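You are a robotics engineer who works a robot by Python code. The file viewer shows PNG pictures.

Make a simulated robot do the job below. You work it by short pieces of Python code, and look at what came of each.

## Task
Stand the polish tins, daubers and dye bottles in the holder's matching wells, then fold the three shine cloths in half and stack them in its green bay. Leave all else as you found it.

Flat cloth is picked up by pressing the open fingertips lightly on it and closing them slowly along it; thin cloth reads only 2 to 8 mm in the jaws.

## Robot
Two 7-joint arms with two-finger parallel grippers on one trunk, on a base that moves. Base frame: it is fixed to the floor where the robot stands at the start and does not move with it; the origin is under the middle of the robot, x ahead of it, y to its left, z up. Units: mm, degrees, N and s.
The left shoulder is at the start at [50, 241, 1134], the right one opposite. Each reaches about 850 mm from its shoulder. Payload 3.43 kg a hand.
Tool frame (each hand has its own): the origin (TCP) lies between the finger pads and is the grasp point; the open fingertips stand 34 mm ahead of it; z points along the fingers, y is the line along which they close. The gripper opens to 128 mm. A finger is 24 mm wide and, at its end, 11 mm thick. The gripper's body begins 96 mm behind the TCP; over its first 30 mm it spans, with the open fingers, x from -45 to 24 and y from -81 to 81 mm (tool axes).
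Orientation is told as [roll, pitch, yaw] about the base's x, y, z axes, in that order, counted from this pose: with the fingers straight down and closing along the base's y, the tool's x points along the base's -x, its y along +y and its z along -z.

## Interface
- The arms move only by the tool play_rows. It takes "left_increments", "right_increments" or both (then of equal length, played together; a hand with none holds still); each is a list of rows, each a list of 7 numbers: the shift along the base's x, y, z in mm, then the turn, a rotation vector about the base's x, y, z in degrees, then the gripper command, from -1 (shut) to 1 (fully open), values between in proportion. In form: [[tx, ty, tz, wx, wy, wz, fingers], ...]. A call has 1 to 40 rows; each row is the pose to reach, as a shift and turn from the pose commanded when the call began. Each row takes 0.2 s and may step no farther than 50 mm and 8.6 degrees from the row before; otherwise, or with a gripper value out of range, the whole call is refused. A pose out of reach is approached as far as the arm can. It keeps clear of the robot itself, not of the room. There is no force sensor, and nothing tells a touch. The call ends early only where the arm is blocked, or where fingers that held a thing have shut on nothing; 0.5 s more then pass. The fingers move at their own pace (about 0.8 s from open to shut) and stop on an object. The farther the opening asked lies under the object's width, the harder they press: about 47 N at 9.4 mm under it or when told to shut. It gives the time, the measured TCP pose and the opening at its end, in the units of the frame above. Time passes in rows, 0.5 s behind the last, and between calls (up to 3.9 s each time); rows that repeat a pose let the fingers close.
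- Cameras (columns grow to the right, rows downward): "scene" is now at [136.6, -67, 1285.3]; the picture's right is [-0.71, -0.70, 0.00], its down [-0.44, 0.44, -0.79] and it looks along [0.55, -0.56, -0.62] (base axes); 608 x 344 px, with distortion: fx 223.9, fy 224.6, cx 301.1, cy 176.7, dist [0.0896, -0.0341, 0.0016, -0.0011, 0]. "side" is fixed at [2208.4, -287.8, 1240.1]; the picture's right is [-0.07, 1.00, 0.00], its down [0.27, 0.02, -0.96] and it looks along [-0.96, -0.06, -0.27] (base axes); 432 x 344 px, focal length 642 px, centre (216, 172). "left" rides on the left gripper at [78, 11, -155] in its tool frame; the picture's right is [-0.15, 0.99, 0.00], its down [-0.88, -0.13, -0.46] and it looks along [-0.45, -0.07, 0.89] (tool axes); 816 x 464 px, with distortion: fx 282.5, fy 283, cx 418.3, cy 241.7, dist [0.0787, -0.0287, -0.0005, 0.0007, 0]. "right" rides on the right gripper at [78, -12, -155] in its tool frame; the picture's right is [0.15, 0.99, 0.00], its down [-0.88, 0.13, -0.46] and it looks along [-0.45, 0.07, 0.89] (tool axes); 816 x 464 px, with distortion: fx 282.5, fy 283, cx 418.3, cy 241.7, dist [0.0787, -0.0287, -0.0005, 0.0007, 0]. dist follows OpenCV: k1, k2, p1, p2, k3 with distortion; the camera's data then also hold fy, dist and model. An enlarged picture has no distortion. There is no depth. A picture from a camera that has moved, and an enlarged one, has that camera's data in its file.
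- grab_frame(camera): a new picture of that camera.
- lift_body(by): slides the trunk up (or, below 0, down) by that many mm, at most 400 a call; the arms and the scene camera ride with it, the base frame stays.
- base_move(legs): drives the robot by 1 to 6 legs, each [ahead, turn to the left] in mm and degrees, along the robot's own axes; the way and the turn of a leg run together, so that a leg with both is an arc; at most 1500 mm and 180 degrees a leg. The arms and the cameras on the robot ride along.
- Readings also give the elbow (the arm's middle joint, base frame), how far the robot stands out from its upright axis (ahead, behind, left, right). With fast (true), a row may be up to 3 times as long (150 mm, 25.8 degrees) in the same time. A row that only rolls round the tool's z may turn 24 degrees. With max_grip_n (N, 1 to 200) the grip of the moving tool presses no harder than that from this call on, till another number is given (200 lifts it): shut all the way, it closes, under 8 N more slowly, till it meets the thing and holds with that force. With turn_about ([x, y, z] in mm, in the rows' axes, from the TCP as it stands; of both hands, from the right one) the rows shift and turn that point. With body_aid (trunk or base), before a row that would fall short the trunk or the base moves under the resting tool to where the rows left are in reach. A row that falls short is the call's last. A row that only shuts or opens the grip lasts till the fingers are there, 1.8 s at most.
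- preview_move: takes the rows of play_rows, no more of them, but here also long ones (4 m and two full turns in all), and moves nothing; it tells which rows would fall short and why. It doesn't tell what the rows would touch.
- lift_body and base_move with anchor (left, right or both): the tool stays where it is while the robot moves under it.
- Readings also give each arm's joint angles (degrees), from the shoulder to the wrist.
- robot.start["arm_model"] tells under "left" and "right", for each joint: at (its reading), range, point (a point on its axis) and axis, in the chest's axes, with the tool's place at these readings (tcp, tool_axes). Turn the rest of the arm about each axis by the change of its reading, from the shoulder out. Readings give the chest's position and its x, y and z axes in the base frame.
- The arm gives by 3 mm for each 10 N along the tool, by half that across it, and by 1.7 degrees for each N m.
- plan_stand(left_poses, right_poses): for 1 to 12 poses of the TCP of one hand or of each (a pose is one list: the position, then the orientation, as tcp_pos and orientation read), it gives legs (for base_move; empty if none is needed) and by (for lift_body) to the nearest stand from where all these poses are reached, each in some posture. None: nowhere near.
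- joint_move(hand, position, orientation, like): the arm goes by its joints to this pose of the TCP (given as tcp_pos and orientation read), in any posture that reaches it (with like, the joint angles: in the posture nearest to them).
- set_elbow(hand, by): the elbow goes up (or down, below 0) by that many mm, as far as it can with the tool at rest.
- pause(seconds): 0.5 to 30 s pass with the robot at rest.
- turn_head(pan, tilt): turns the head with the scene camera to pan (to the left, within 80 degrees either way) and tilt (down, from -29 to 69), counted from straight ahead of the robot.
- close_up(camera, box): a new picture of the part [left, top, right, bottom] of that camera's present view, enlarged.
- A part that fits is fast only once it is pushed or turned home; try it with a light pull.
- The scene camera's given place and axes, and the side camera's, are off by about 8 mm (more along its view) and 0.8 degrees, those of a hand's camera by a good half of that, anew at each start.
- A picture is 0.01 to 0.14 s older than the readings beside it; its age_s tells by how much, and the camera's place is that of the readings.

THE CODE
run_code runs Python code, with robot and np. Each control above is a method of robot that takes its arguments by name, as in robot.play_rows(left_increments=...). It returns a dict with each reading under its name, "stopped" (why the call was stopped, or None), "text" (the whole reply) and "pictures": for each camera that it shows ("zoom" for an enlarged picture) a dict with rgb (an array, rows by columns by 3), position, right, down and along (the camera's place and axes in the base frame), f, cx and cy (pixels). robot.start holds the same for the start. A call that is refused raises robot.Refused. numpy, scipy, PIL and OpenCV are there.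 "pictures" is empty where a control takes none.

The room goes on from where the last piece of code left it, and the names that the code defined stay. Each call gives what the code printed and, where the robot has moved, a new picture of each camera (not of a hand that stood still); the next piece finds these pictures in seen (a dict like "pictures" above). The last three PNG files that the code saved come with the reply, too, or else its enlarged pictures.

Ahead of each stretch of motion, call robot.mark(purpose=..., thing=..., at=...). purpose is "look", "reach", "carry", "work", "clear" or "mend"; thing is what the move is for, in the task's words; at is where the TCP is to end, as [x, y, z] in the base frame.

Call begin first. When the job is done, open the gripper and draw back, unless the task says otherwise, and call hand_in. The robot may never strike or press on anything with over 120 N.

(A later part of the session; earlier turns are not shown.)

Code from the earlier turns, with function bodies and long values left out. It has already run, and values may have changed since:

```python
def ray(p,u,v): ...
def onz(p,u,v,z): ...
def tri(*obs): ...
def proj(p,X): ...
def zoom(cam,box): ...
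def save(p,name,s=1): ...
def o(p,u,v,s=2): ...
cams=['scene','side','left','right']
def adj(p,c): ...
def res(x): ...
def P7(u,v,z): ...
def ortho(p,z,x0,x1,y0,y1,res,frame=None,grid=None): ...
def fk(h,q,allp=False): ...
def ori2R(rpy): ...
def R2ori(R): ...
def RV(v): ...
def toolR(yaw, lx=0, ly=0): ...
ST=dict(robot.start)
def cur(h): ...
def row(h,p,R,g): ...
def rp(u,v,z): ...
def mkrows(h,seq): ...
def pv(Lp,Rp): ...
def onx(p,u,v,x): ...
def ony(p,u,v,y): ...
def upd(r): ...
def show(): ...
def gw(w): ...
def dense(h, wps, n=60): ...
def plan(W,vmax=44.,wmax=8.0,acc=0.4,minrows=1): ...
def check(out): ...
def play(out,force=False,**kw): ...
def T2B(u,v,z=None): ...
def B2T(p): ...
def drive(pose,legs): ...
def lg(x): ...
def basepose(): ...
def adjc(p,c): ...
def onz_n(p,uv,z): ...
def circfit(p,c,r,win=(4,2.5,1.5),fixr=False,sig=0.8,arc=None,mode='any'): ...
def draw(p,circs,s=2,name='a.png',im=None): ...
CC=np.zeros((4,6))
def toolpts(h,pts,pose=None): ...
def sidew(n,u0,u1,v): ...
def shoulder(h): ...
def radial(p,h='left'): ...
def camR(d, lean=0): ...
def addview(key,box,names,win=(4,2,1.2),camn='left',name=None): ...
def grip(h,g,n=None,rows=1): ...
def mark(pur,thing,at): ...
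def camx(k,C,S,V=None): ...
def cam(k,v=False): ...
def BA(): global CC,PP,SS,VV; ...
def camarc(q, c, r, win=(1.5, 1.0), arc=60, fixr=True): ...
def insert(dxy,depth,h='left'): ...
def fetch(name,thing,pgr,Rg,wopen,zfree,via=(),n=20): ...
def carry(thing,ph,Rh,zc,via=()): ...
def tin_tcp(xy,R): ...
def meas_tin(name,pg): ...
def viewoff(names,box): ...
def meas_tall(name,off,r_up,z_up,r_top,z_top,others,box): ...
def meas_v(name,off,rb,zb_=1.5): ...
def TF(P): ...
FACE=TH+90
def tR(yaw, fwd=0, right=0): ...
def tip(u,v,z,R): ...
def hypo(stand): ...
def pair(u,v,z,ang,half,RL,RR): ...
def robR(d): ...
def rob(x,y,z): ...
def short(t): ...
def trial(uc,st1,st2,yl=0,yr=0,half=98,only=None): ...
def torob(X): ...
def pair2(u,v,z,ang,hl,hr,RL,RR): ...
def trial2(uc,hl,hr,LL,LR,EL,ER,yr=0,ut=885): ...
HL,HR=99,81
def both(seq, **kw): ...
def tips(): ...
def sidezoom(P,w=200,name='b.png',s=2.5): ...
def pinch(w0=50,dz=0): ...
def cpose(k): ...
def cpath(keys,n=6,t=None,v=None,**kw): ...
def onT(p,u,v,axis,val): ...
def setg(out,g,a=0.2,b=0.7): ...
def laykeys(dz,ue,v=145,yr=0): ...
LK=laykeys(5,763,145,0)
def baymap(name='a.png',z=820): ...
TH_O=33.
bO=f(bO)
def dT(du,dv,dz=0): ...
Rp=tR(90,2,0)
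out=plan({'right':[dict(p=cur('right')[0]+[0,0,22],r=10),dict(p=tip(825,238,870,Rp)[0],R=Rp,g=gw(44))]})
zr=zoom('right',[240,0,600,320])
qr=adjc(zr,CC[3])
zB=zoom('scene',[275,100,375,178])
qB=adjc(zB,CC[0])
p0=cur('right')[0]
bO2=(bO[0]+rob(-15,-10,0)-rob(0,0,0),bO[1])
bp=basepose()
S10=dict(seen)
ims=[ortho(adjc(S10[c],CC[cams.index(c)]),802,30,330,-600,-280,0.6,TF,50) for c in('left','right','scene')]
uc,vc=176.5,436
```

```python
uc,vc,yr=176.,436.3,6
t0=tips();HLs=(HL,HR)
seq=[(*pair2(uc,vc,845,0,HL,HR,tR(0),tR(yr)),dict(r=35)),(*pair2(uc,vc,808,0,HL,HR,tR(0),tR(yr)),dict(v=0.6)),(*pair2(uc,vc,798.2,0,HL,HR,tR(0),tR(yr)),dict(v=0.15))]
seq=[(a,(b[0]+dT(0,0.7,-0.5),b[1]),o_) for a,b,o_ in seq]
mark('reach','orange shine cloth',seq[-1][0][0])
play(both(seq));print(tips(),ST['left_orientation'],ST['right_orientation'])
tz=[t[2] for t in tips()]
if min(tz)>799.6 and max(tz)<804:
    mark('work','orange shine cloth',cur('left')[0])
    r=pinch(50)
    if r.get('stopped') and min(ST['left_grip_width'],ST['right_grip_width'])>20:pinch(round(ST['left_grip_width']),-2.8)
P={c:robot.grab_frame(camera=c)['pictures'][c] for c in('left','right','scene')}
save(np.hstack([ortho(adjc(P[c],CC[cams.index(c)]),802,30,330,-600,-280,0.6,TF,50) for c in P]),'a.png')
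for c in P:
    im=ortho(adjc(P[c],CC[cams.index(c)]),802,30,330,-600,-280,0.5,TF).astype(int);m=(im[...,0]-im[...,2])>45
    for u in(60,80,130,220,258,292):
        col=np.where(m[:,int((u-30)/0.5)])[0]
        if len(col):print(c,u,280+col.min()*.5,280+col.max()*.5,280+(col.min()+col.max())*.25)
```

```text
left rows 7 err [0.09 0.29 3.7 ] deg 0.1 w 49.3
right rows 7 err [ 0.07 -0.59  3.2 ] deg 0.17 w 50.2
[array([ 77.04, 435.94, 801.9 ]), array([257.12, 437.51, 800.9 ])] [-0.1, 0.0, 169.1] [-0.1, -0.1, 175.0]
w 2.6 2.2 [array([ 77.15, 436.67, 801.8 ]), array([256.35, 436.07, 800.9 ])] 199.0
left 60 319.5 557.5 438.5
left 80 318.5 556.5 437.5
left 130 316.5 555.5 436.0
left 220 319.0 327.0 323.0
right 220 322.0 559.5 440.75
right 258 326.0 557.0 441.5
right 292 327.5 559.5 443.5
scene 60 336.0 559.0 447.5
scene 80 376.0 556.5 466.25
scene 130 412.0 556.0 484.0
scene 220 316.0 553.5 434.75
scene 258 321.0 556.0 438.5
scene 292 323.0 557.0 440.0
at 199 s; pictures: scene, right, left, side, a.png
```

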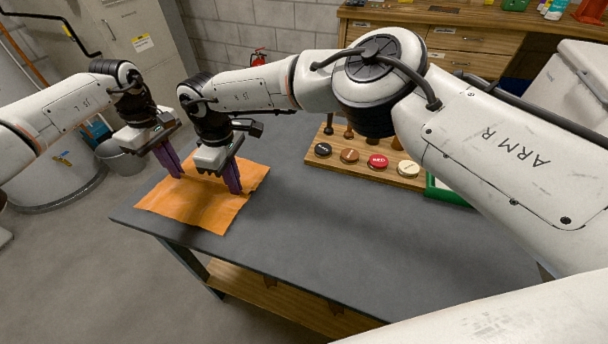

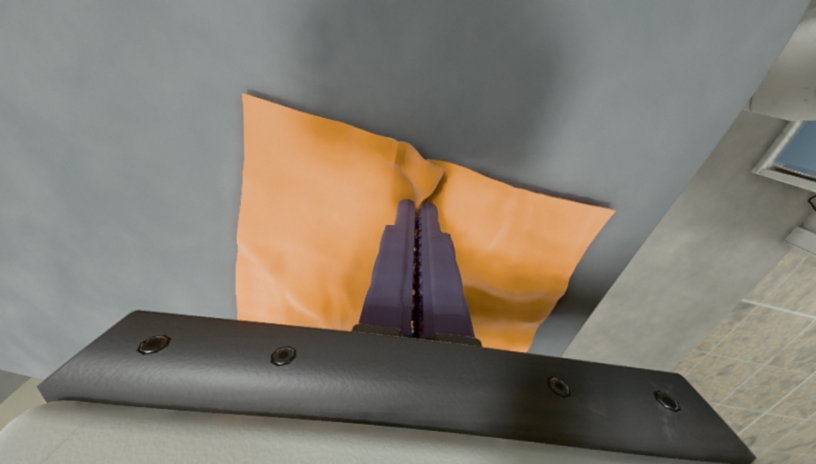

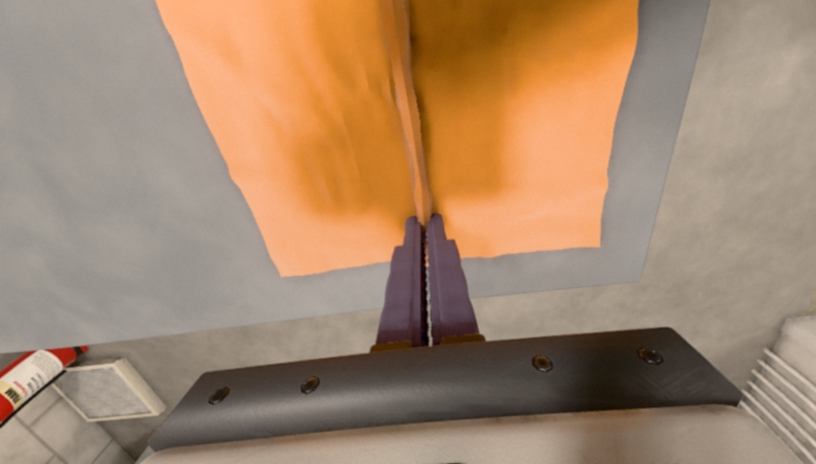

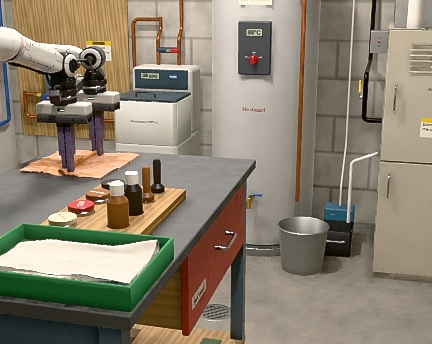

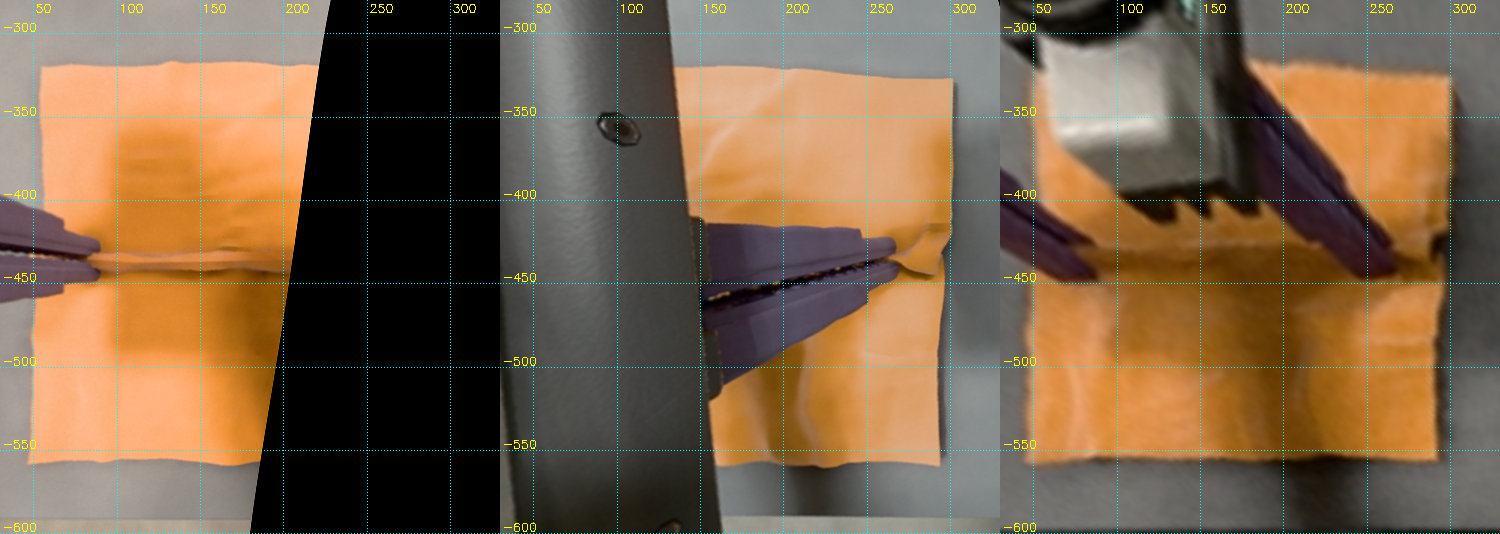

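```python
keys=[[uc,vc,801.4,0,0,0,0,0,yr,0,0,0],[uc+4,vc+1,915,0,0,0,0,0,yr,0,0,0],[uc+45,vc+14,978,12,0,0,0,0,yr,0,0,1],[310,470,985,46,0,0,0,0,3,0,0,1]]
out=cpath(keys,n=5,t=[0,2,3.4,6],v=[0.75,0.8,0.9,1],vmax=34,wmax=7,acc=0.2)
mark('carry','orange shine cloth',cpose(LK[0])[0][0])
play(out);print(tips())
bp=basepose()
upd(robot.base_move(legs=[[0,float(FACE-bp[2])]]));show();bp=basepose();print(B2T(bp[:2]),bp[2]-FACE,tips())
```

```text
left rows 16 err [-0.44  0.88 -3.2 ] deg 0.1 w 2.4
right rows 16 err [-0.19 -0.75 -2.9 ] deg 0.64 w 2.2
[array([241.02, 540.12, 981.8 ]), array([366.15, 412.64, 982.1 ])]
left [878.9, -768.1, 1015.3] [0.1, -0.1, -178.0] w 2.4 q [101.0, 32.3, -82.9, 94.6, -79.4, 102.2, -13.7]
right [1057.0, -763.1, 1015.8] [0.0, 0.7, -175.2] w 2.2 q [117.7, 10.9, -109.4, 75.0, -60.6, 85.5, 133.0]
base [927.3, -1246.2, 79.6] chest [929.9, -1247.4, 1130.5] t 205.1
[610.86 850.03] 0.6002781481438006 [array([470.1 , 389.09, 981.3 ]), array([644.48, 350.32, 981.8 ])]
at 205 s; pictures: scene, right, left, side
```

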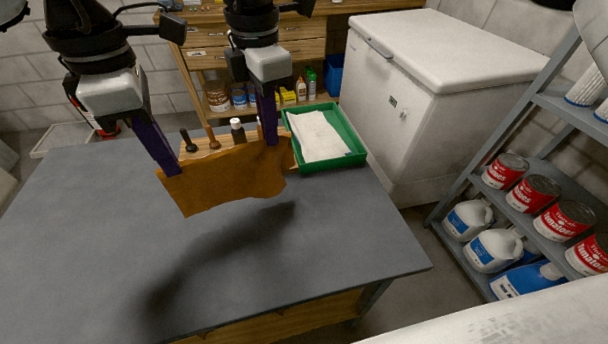

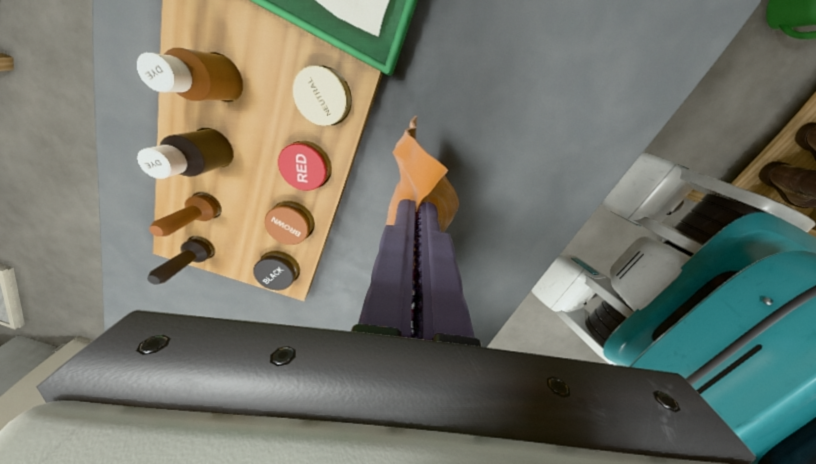

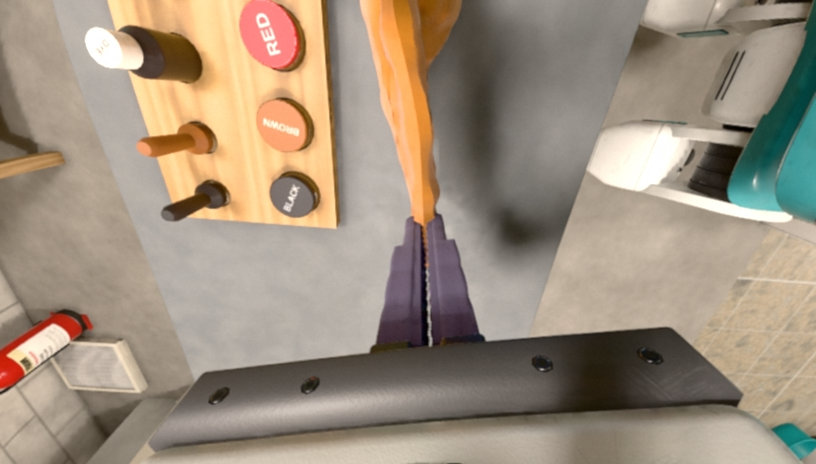

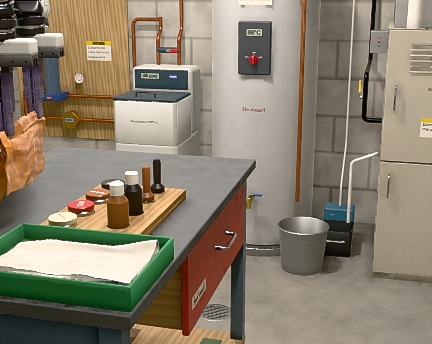

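```python
save(zoom('scene',[140,120,320,230]),'a.png',2)
save(zoom('side',[0,90,130,200]),'b.png',2)
save(zoom('right',[340,100,520,260]),'c.png',1.3)
```

```text
at 205 s; pictures: a.png, b.png, c.png
```

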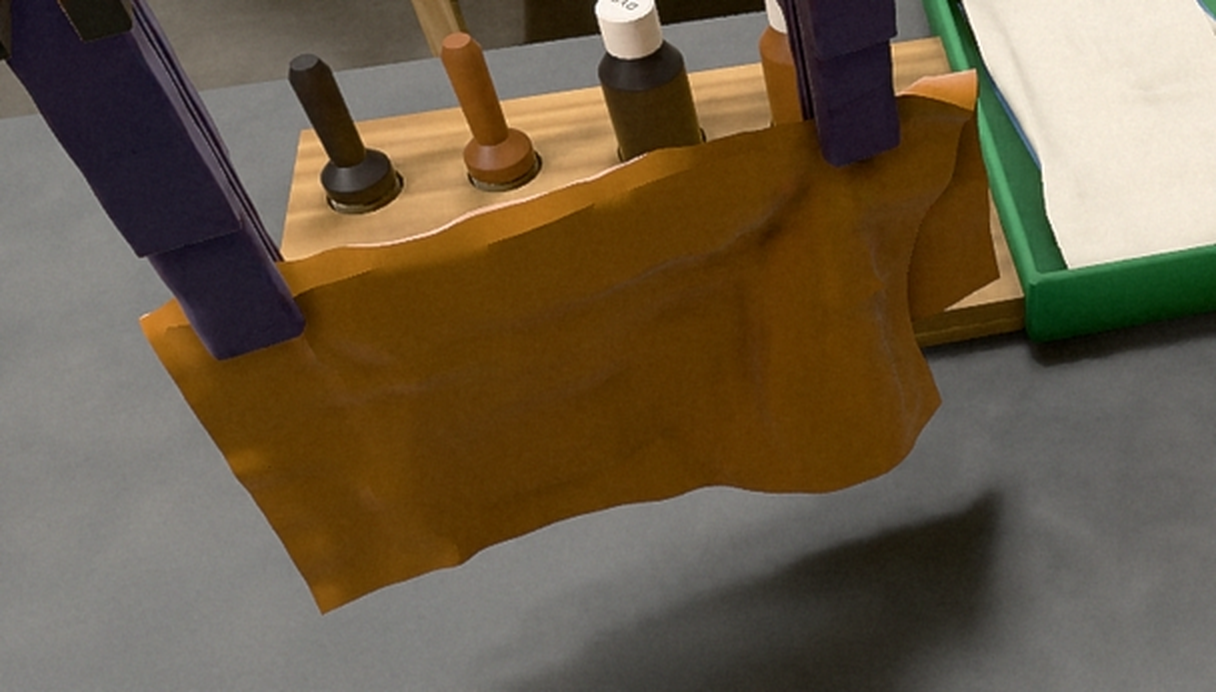

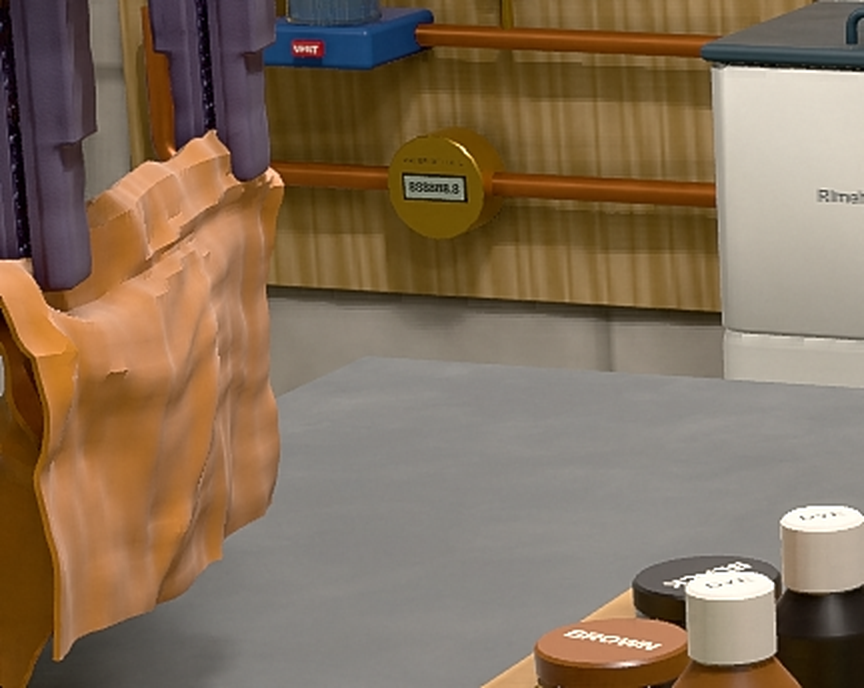

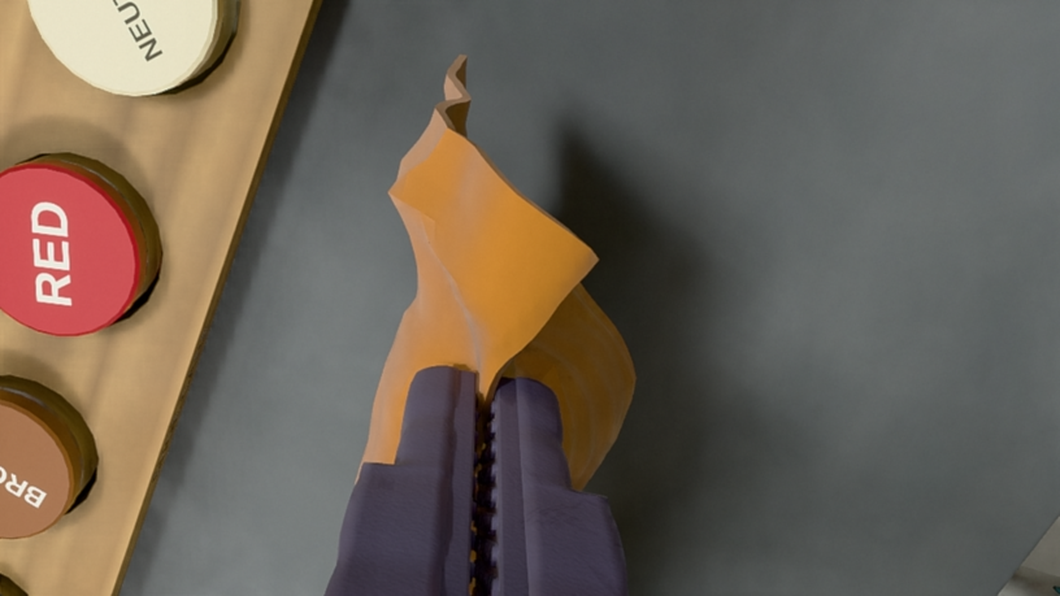

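```python
t=tips();d=t[1]-t[0];ang=np.degrees(np.arctan2(-d[1],d[0]));c=t[0]+d*HL/(HL+HR)
O2=[884,142,975,90,26,36,32,-12,0,-7,0,2]
keys=[[c[0],c[1],c[2],ang,0,0,0,0,3,0,0,1],[725,300,985,48,13,19,16,-7,1.5,0,0,1.5],O2]
out=cpath(keys,n=6,vmax=36,wmax=7.5,acc=0.2)
play(out);print(tips())
qs1=sidezoom(T2B(860,145,900),260,'b.png',2.7)
zc=zoom('scene',[250,70,400,190]);save(zc,'c.png',2);zc=adjc(zc,CC[0])
zl=zoom('left',[250,0,520,300]);save(zl,'a.png',1.5);zl=adjc(zl,CC[2])
```

```text
left rows 17 err [ 0.78  0.44 -0.29] deg 0.28 w 2.4
right rows 17 err [-0.03 -0.63 -0.63] deg 0.3 w 2.2
[array([877.59, 239.33, 974.7 ]), array([884.26,  62.63, 974.33])]
at 210 s; pictures: scene, right, left, side, b.png, c.png, a.png
```

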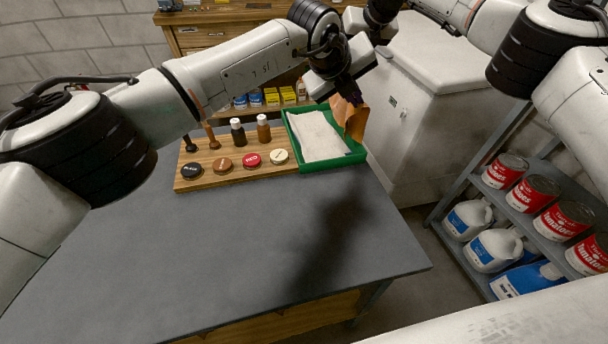

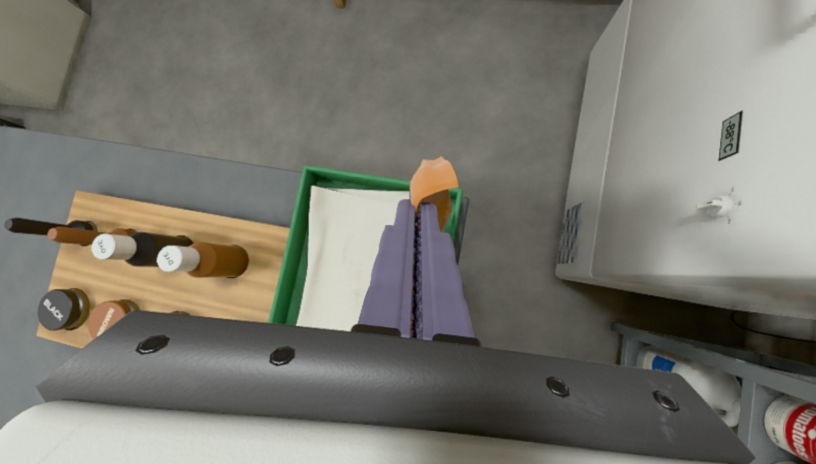

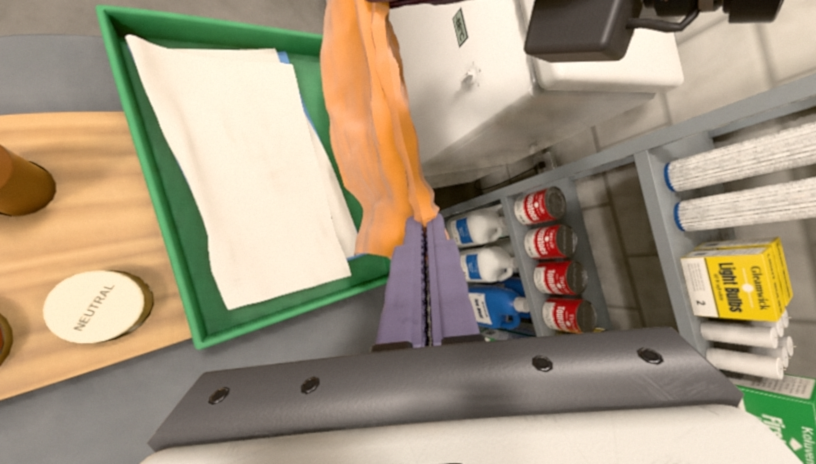

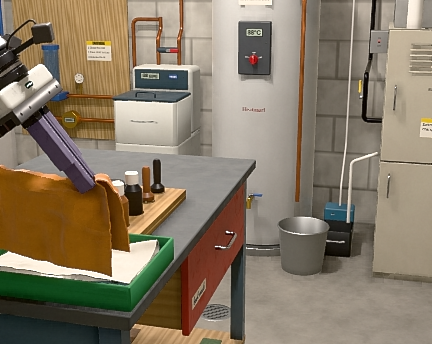

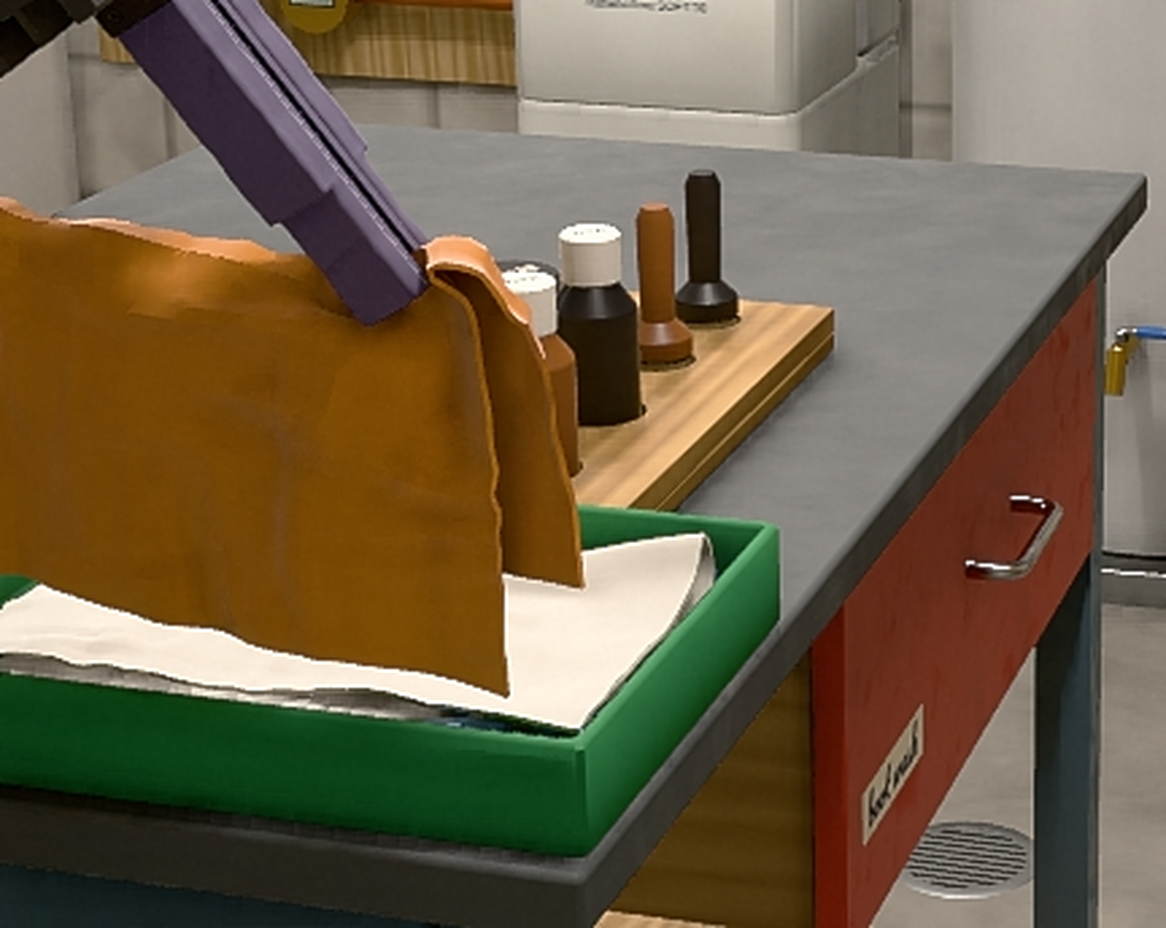

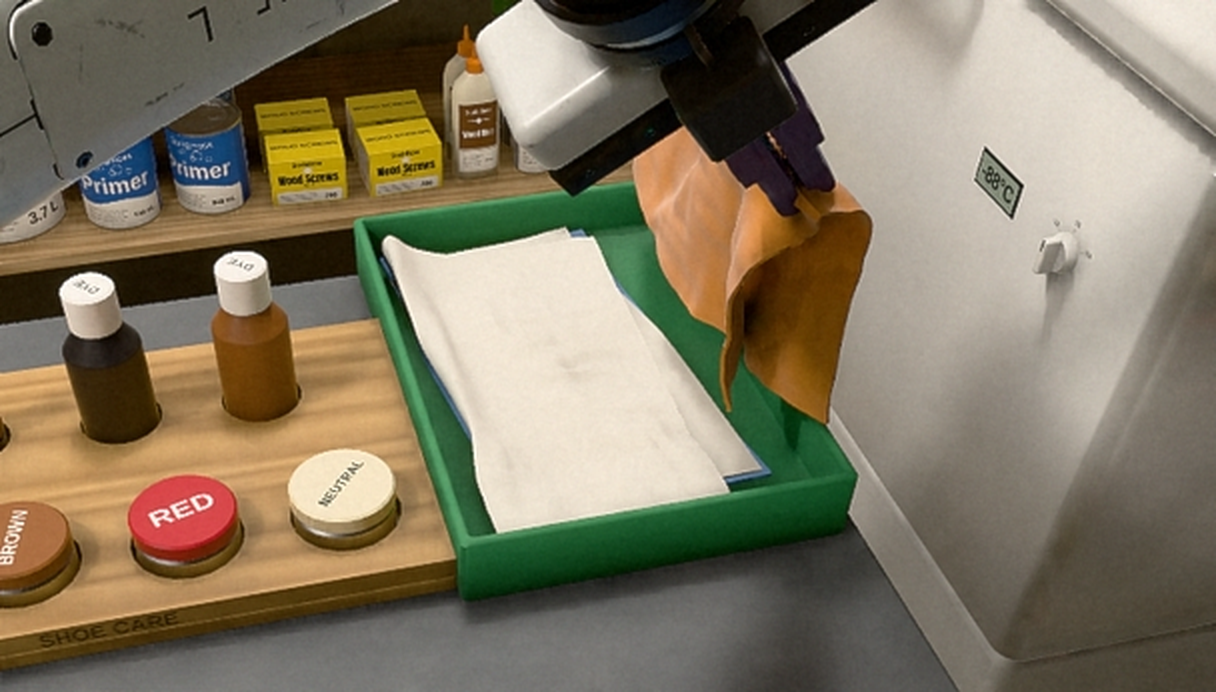

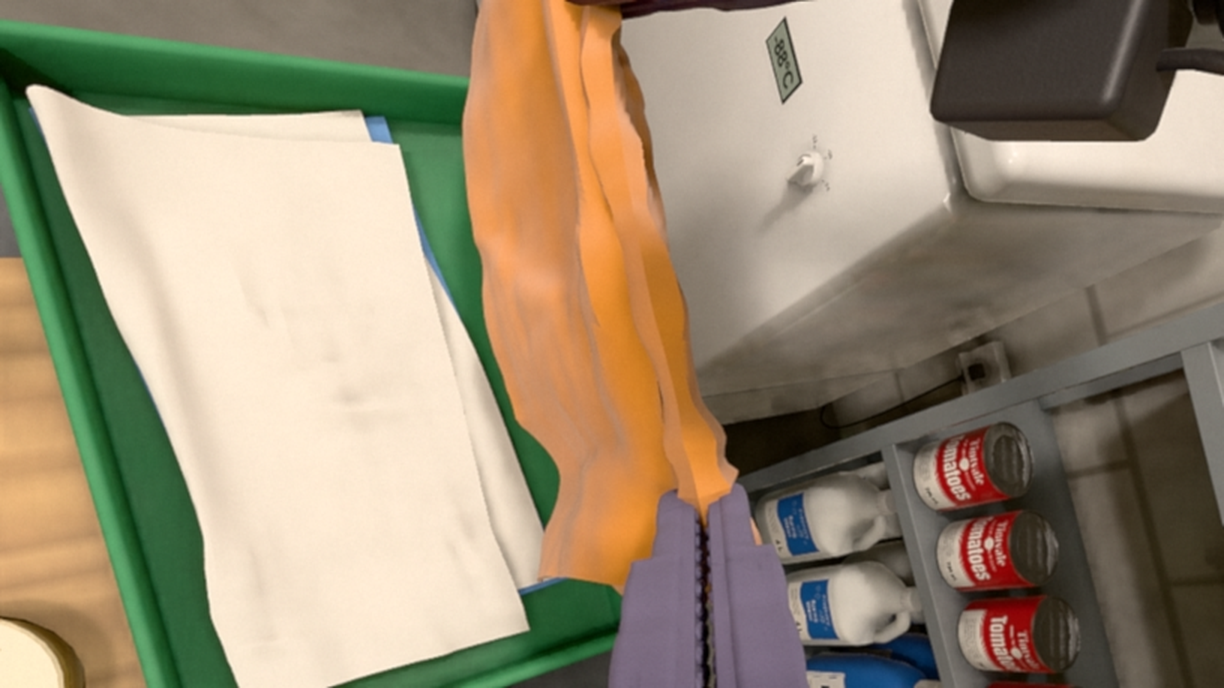

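```python
X,e=tri(o(zc,727,411,2),o(zl,540,580,1.5));print('near-left',B2T(X),e)
for z in(850,860):print('near-right',onT(*o(zc,827,422,2),2,z))
for n,uv,uu in(('far+',(508,696),897),('far-',(584,588),870),('mid+',(230,632),890),('l+',(0,574),890)):print(n,onT(*o(qs1,*uv,2.7),0,uu))
O3=[740,143,975,90,18,15,31,-15,0,-3,-4,2]
fut=[[737,143,945,90,18,15,31,-15,0,-3,-8,2],[775,143,915,90,19,22,31,-17,0,0,0,2],[815,143,875,90,21,30,32,-19,0,3,0,2],[853,143,836,90,24,36,33,-20,0,8,0,2],[880,143,856,90,25,42,33,-18,0,8,0,2]]
print(short(check(cpath([O2,O3]+fut,n=4))))
mark('carry','orange shine cloth',cpose(fut[3])[0][0])
play(cpath([O2,O3],n=8,vmax=26,wmax=5,acc=0.2));print(tips())
qs1=sidezoom(T2B(760,145,890),240,'b.png',2.7)
zc=zoom('scene',[235,70,385,190]);save(zc,'c.png',2);zc=adjc(zc,CC[0])
zl=zoom('left',[280,0,560,320]);save(zl,'a.png',1.5);zl=adjc(zl,CC[2])
```

```text
near-left [859.77 244.11 852.35] [1.8, 1.8]
near-right [903.37 261.36 850.  ]
near-right [896.64 272.1  860.  ]
far+ [897.    30.32 845.17]
far- [870.    14.01 873.32]
mid+ [890.   132.6  853.13]
l+ [890.   217.84 864.89]
OK
left rows 10 err [-0.87  0.38  0.6 ] deg 0.3 w 2.4
right rows 10 err [ 0.11 -0.23  0.26] deg 0.35 w 2.2
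[array([736.17, 240.88, 971.6 ]), array([740.12,  63.2 , 975.27])]
at 213 s; pictures: scene, right, left, side, b.png, c.png, a.png
```

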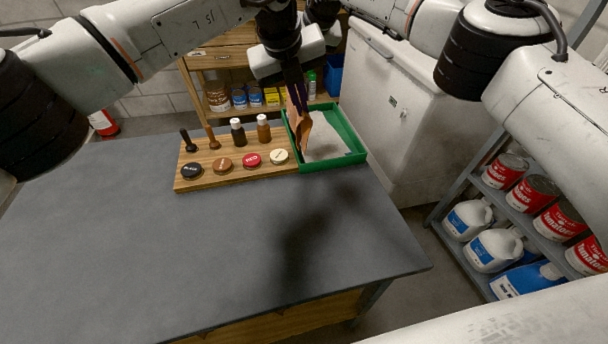

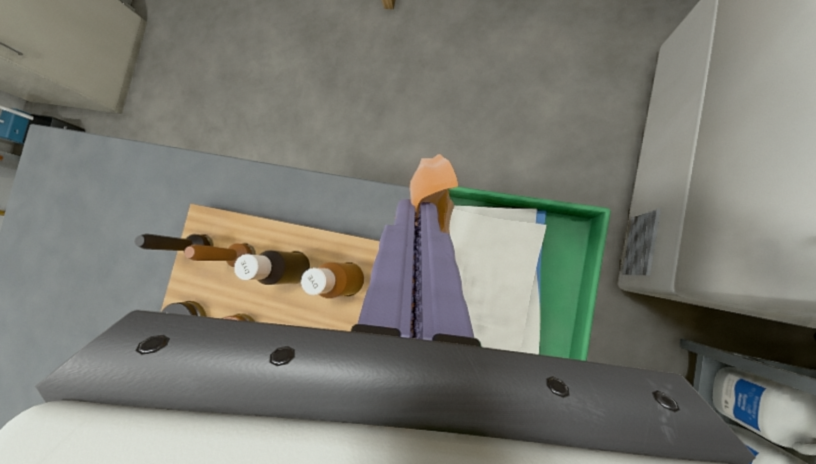

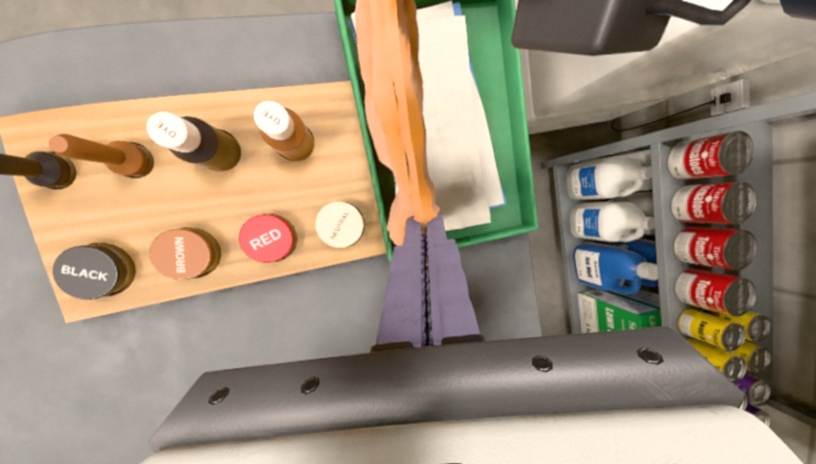

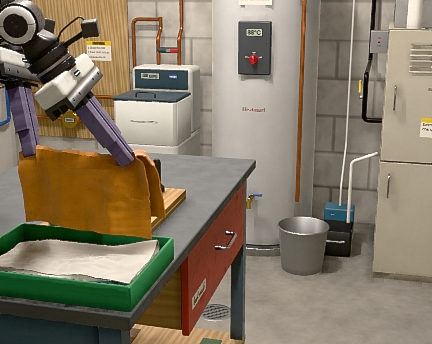

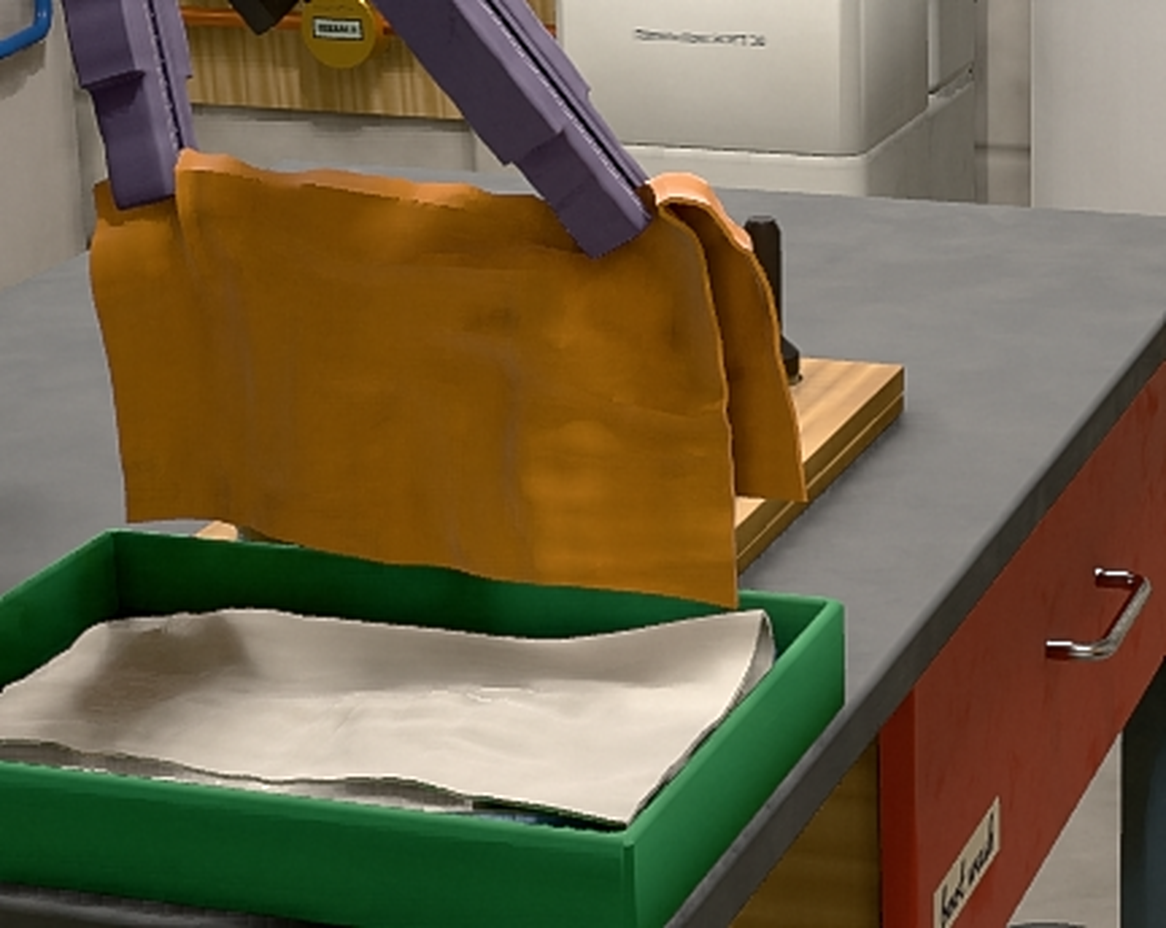

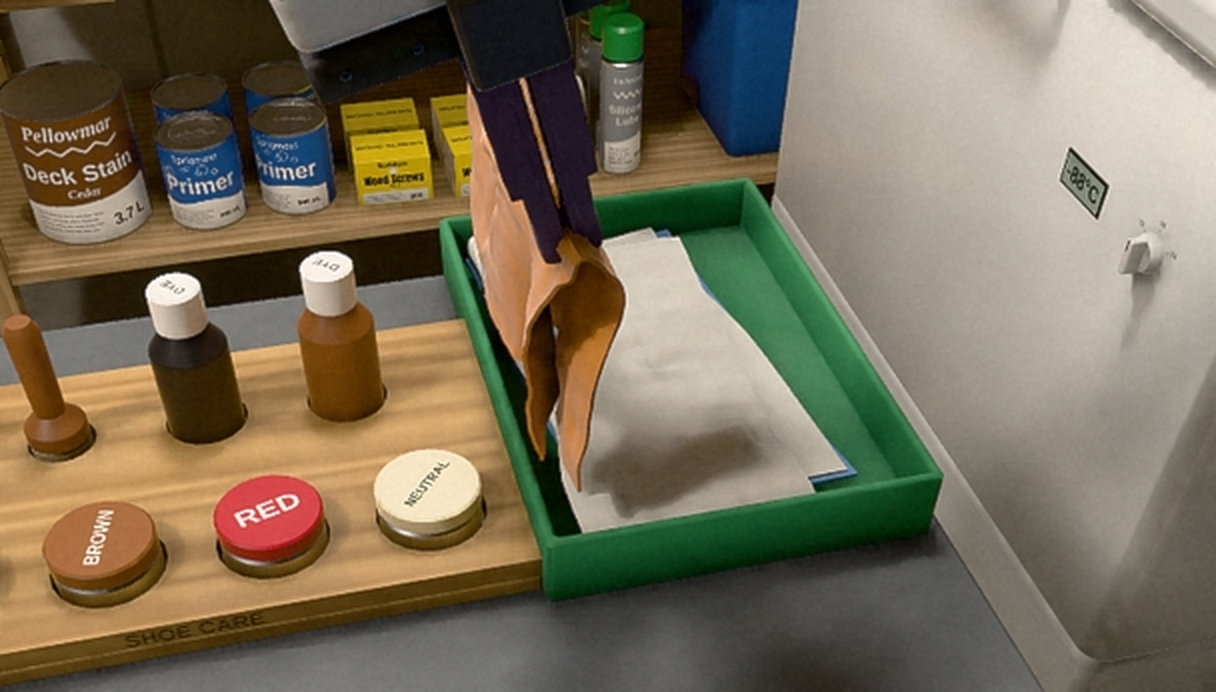

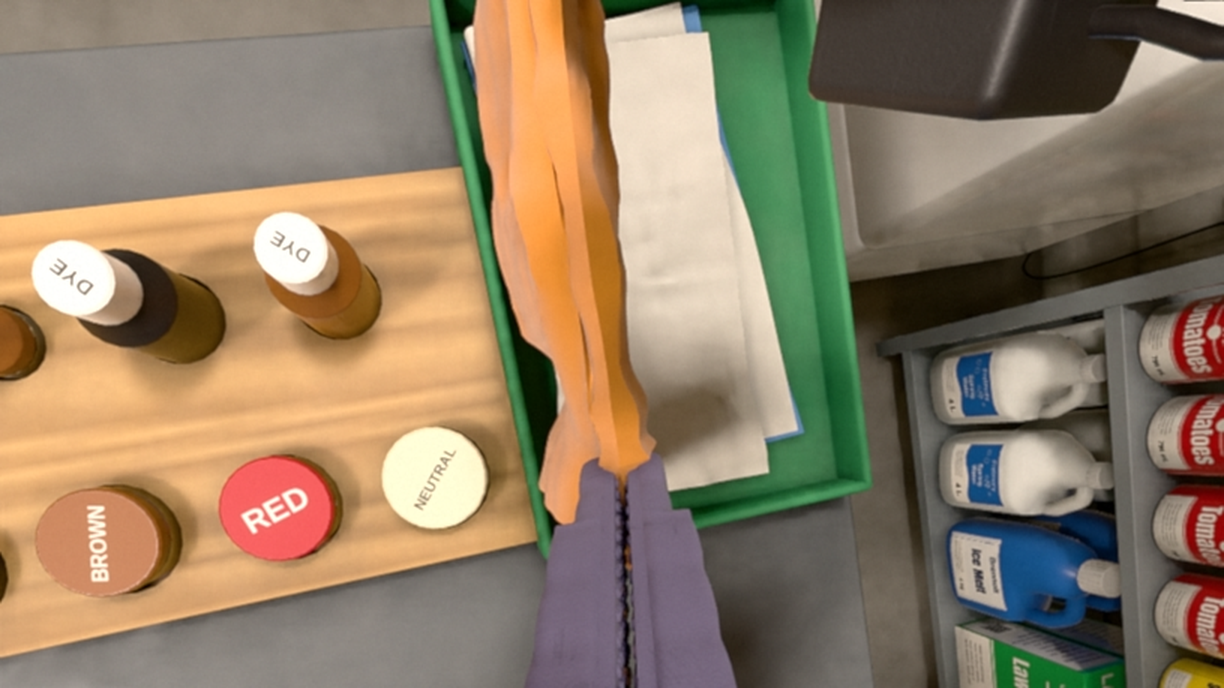

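```python
X,e=tri(o(zc,579,491,2),o(qs1,127,521,2.7));print('near lead',B2T(X),e)
for z in(848,855):print('near trail',onT(*o(zc,542,461,2),2,z))
for n,uv,uu in(('far lead',(738,608),755),('far trail',(806,501),728),('mid',(520,582),745),('mid',(380,563),745),('mid',(225,521),742)):print(n,onT(*o(qs1,*uv,2.7),0,uu))
for uv,uu in(((765,611),735),((560,638),738),((400,622),742),((255,608),745),((110,621),745)):print('white fold',onT(*o(qs1,*uv,2.7),0,uu))
```

```text
near lead [733.69 268.48 848.76] [0.4, 0.4]
near trail [721.99 243.47 848.  ]
near trail [720.35 251.25 855.  ]
far lead [755.    23.84 847.88]
far trail [728.     8.2  878.32]
mid [745.   108.32 845.25]
mid [745.   161.62 847.18]
mid [742.   223.23 856.15]
white fold [735.    21.65 839.3 ]
white fold [738.    97.42 822.66]
white fold [742.   156.86 824.2 ]
white fold [745.   212.14 825.13]
white fold [745.   271.47 814.1 ]
at 213 s; pictures: none, as the robot has not moved
```

```python
P0_=[740,143,975.3,90,18,15,31,-15,0,-4,-3.7,2]
P1=[730,146,957,90,18,15,31,-15,0,8,-7,2]
P2=[759,146,945,90,19,20,31,-16,0,9,-8,2]
P3=[768,146,916,90,20,24,31,-17,0,22,-1,2]
P4=[805,146,872,90,22,31,32,-19,0,20,3,2]
P5=[836,146,842,90,24,36,33,-20,0,12,-2,2]
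out=cpath([P0_,P1,P2,P3,P4,P5],n=4,vmax=16,wmax=4,acc=0.3,t=[0,1,2.2,3.4,5.4,7])
play(out);print(tips())
qs1=sidezoom(T2B(820,145,840),230,'b.png',2.7)
save(zoom('scene',[250,80,400,190]),'c.png',2)
baymap(z=826)
```

```text
left rows 15 err [-0.08  0.88 -0.66] deg 0.15 w 2.4
right rows 15 err [0.3  0.28 0.82] deg 0.45 w 2.2
[array([847.7 , 243.13, 839.31]), array([836.19,  65.85, 842.72])]
at 217 s; pictures: scene, right, left, side, b.png, c.png, a.png
```

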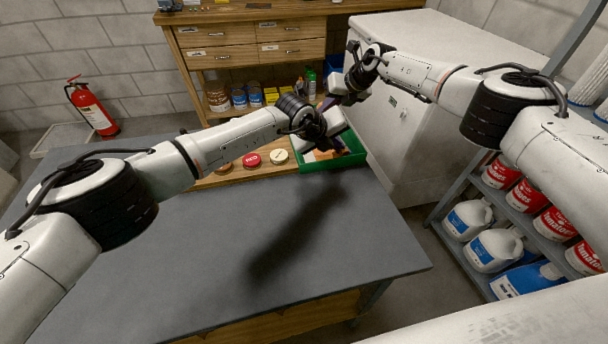

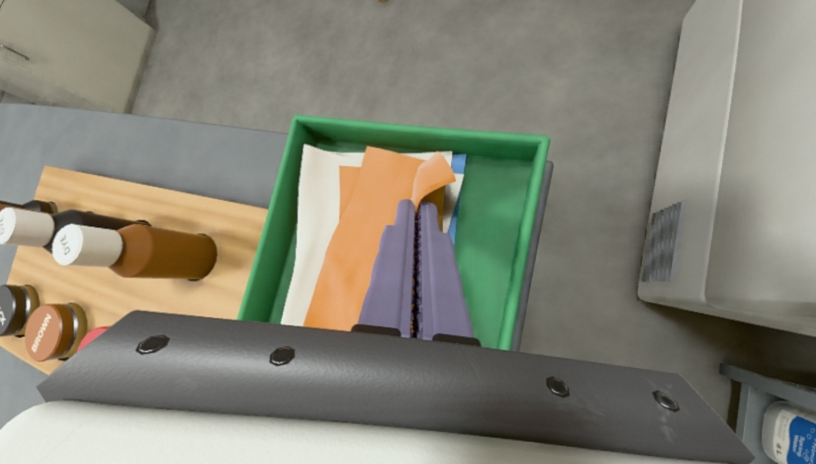

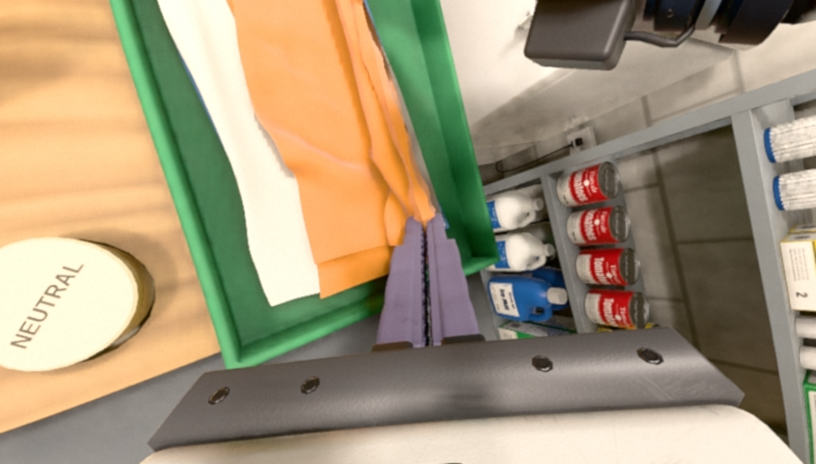

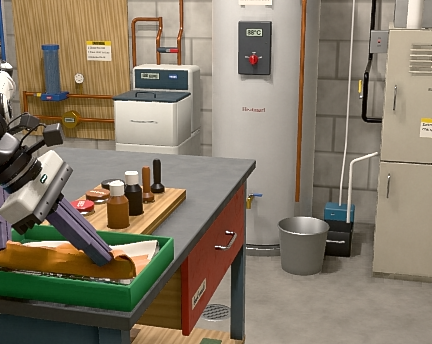

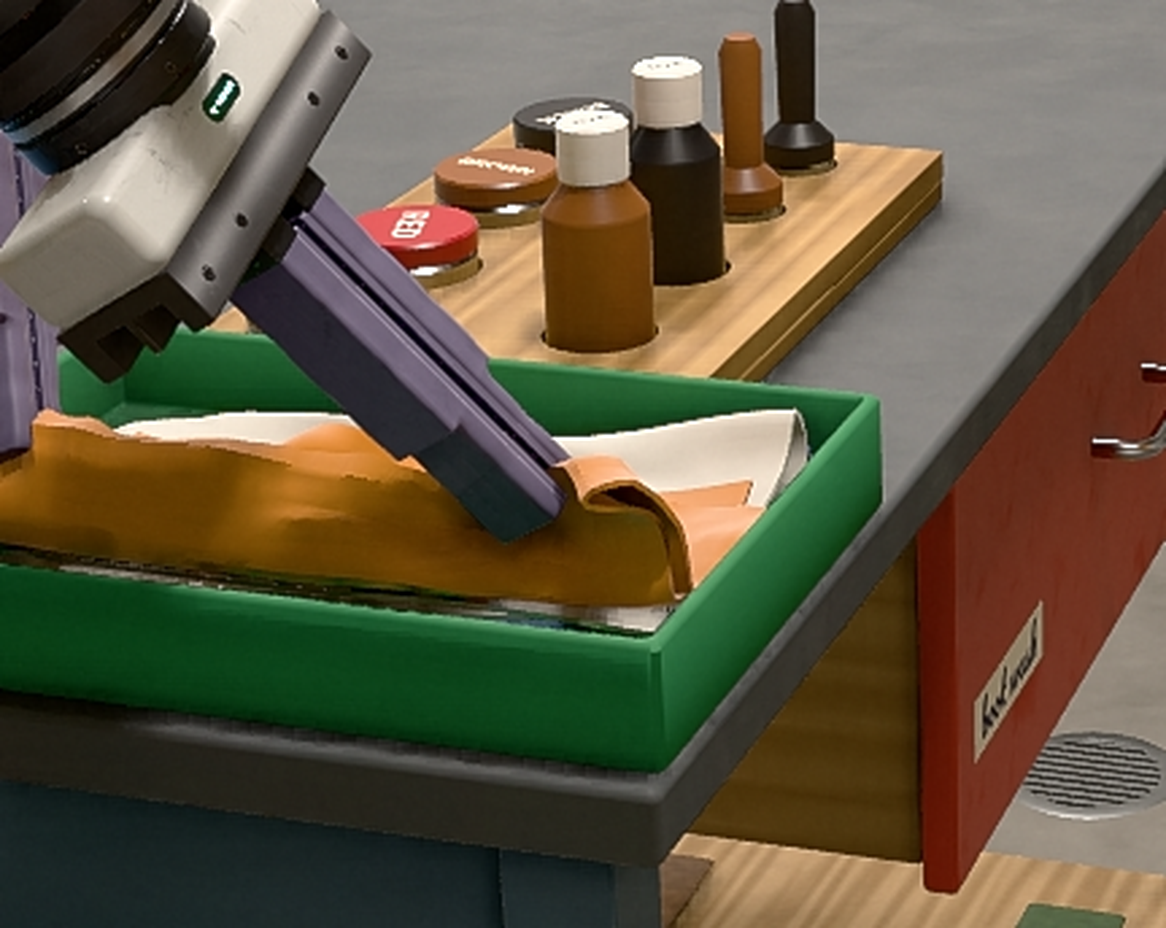

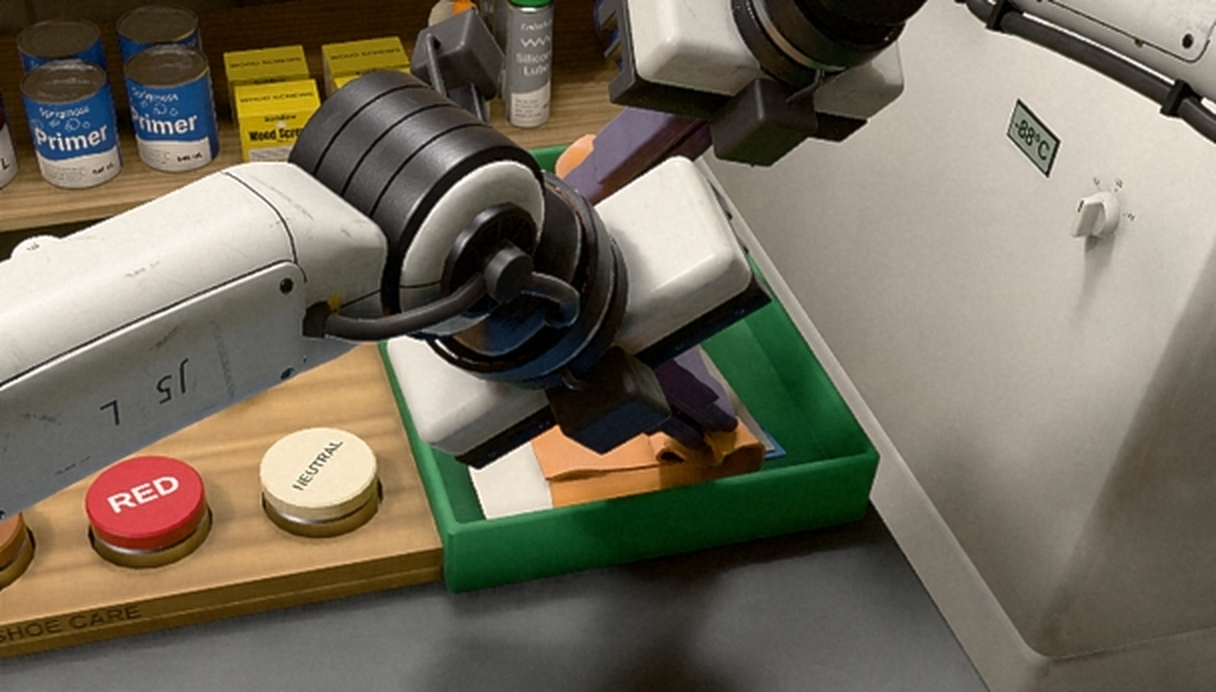

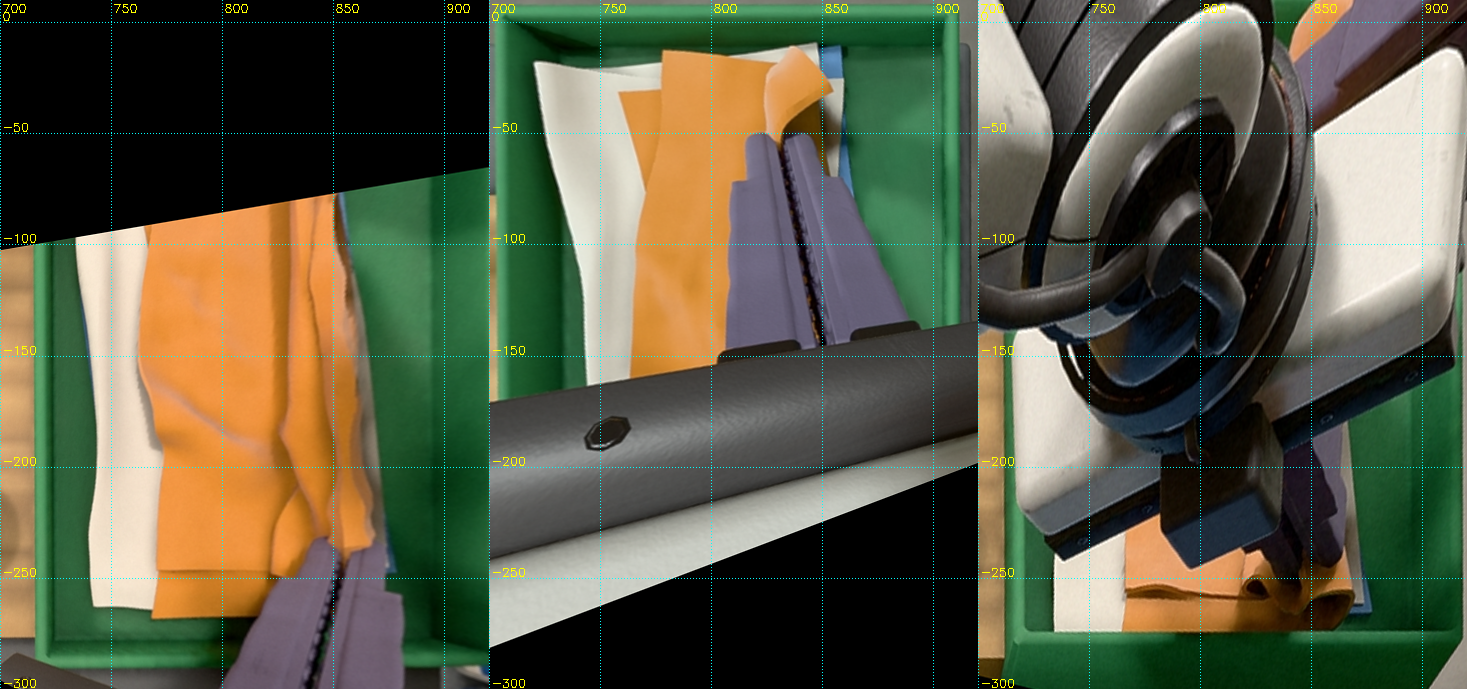

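```python
print(tips())
try:
    baymap('bm_now',826)
except Exception as e:
    print('err',e)
```

```text
[array([847.7 , 243.13, 839.31]), array([836.19,  65.85, 842.72])]
err unknown file extension:
at 217 s; pictures: 390_zoom.png, 392_zoom.png, 394_zoom.png
```

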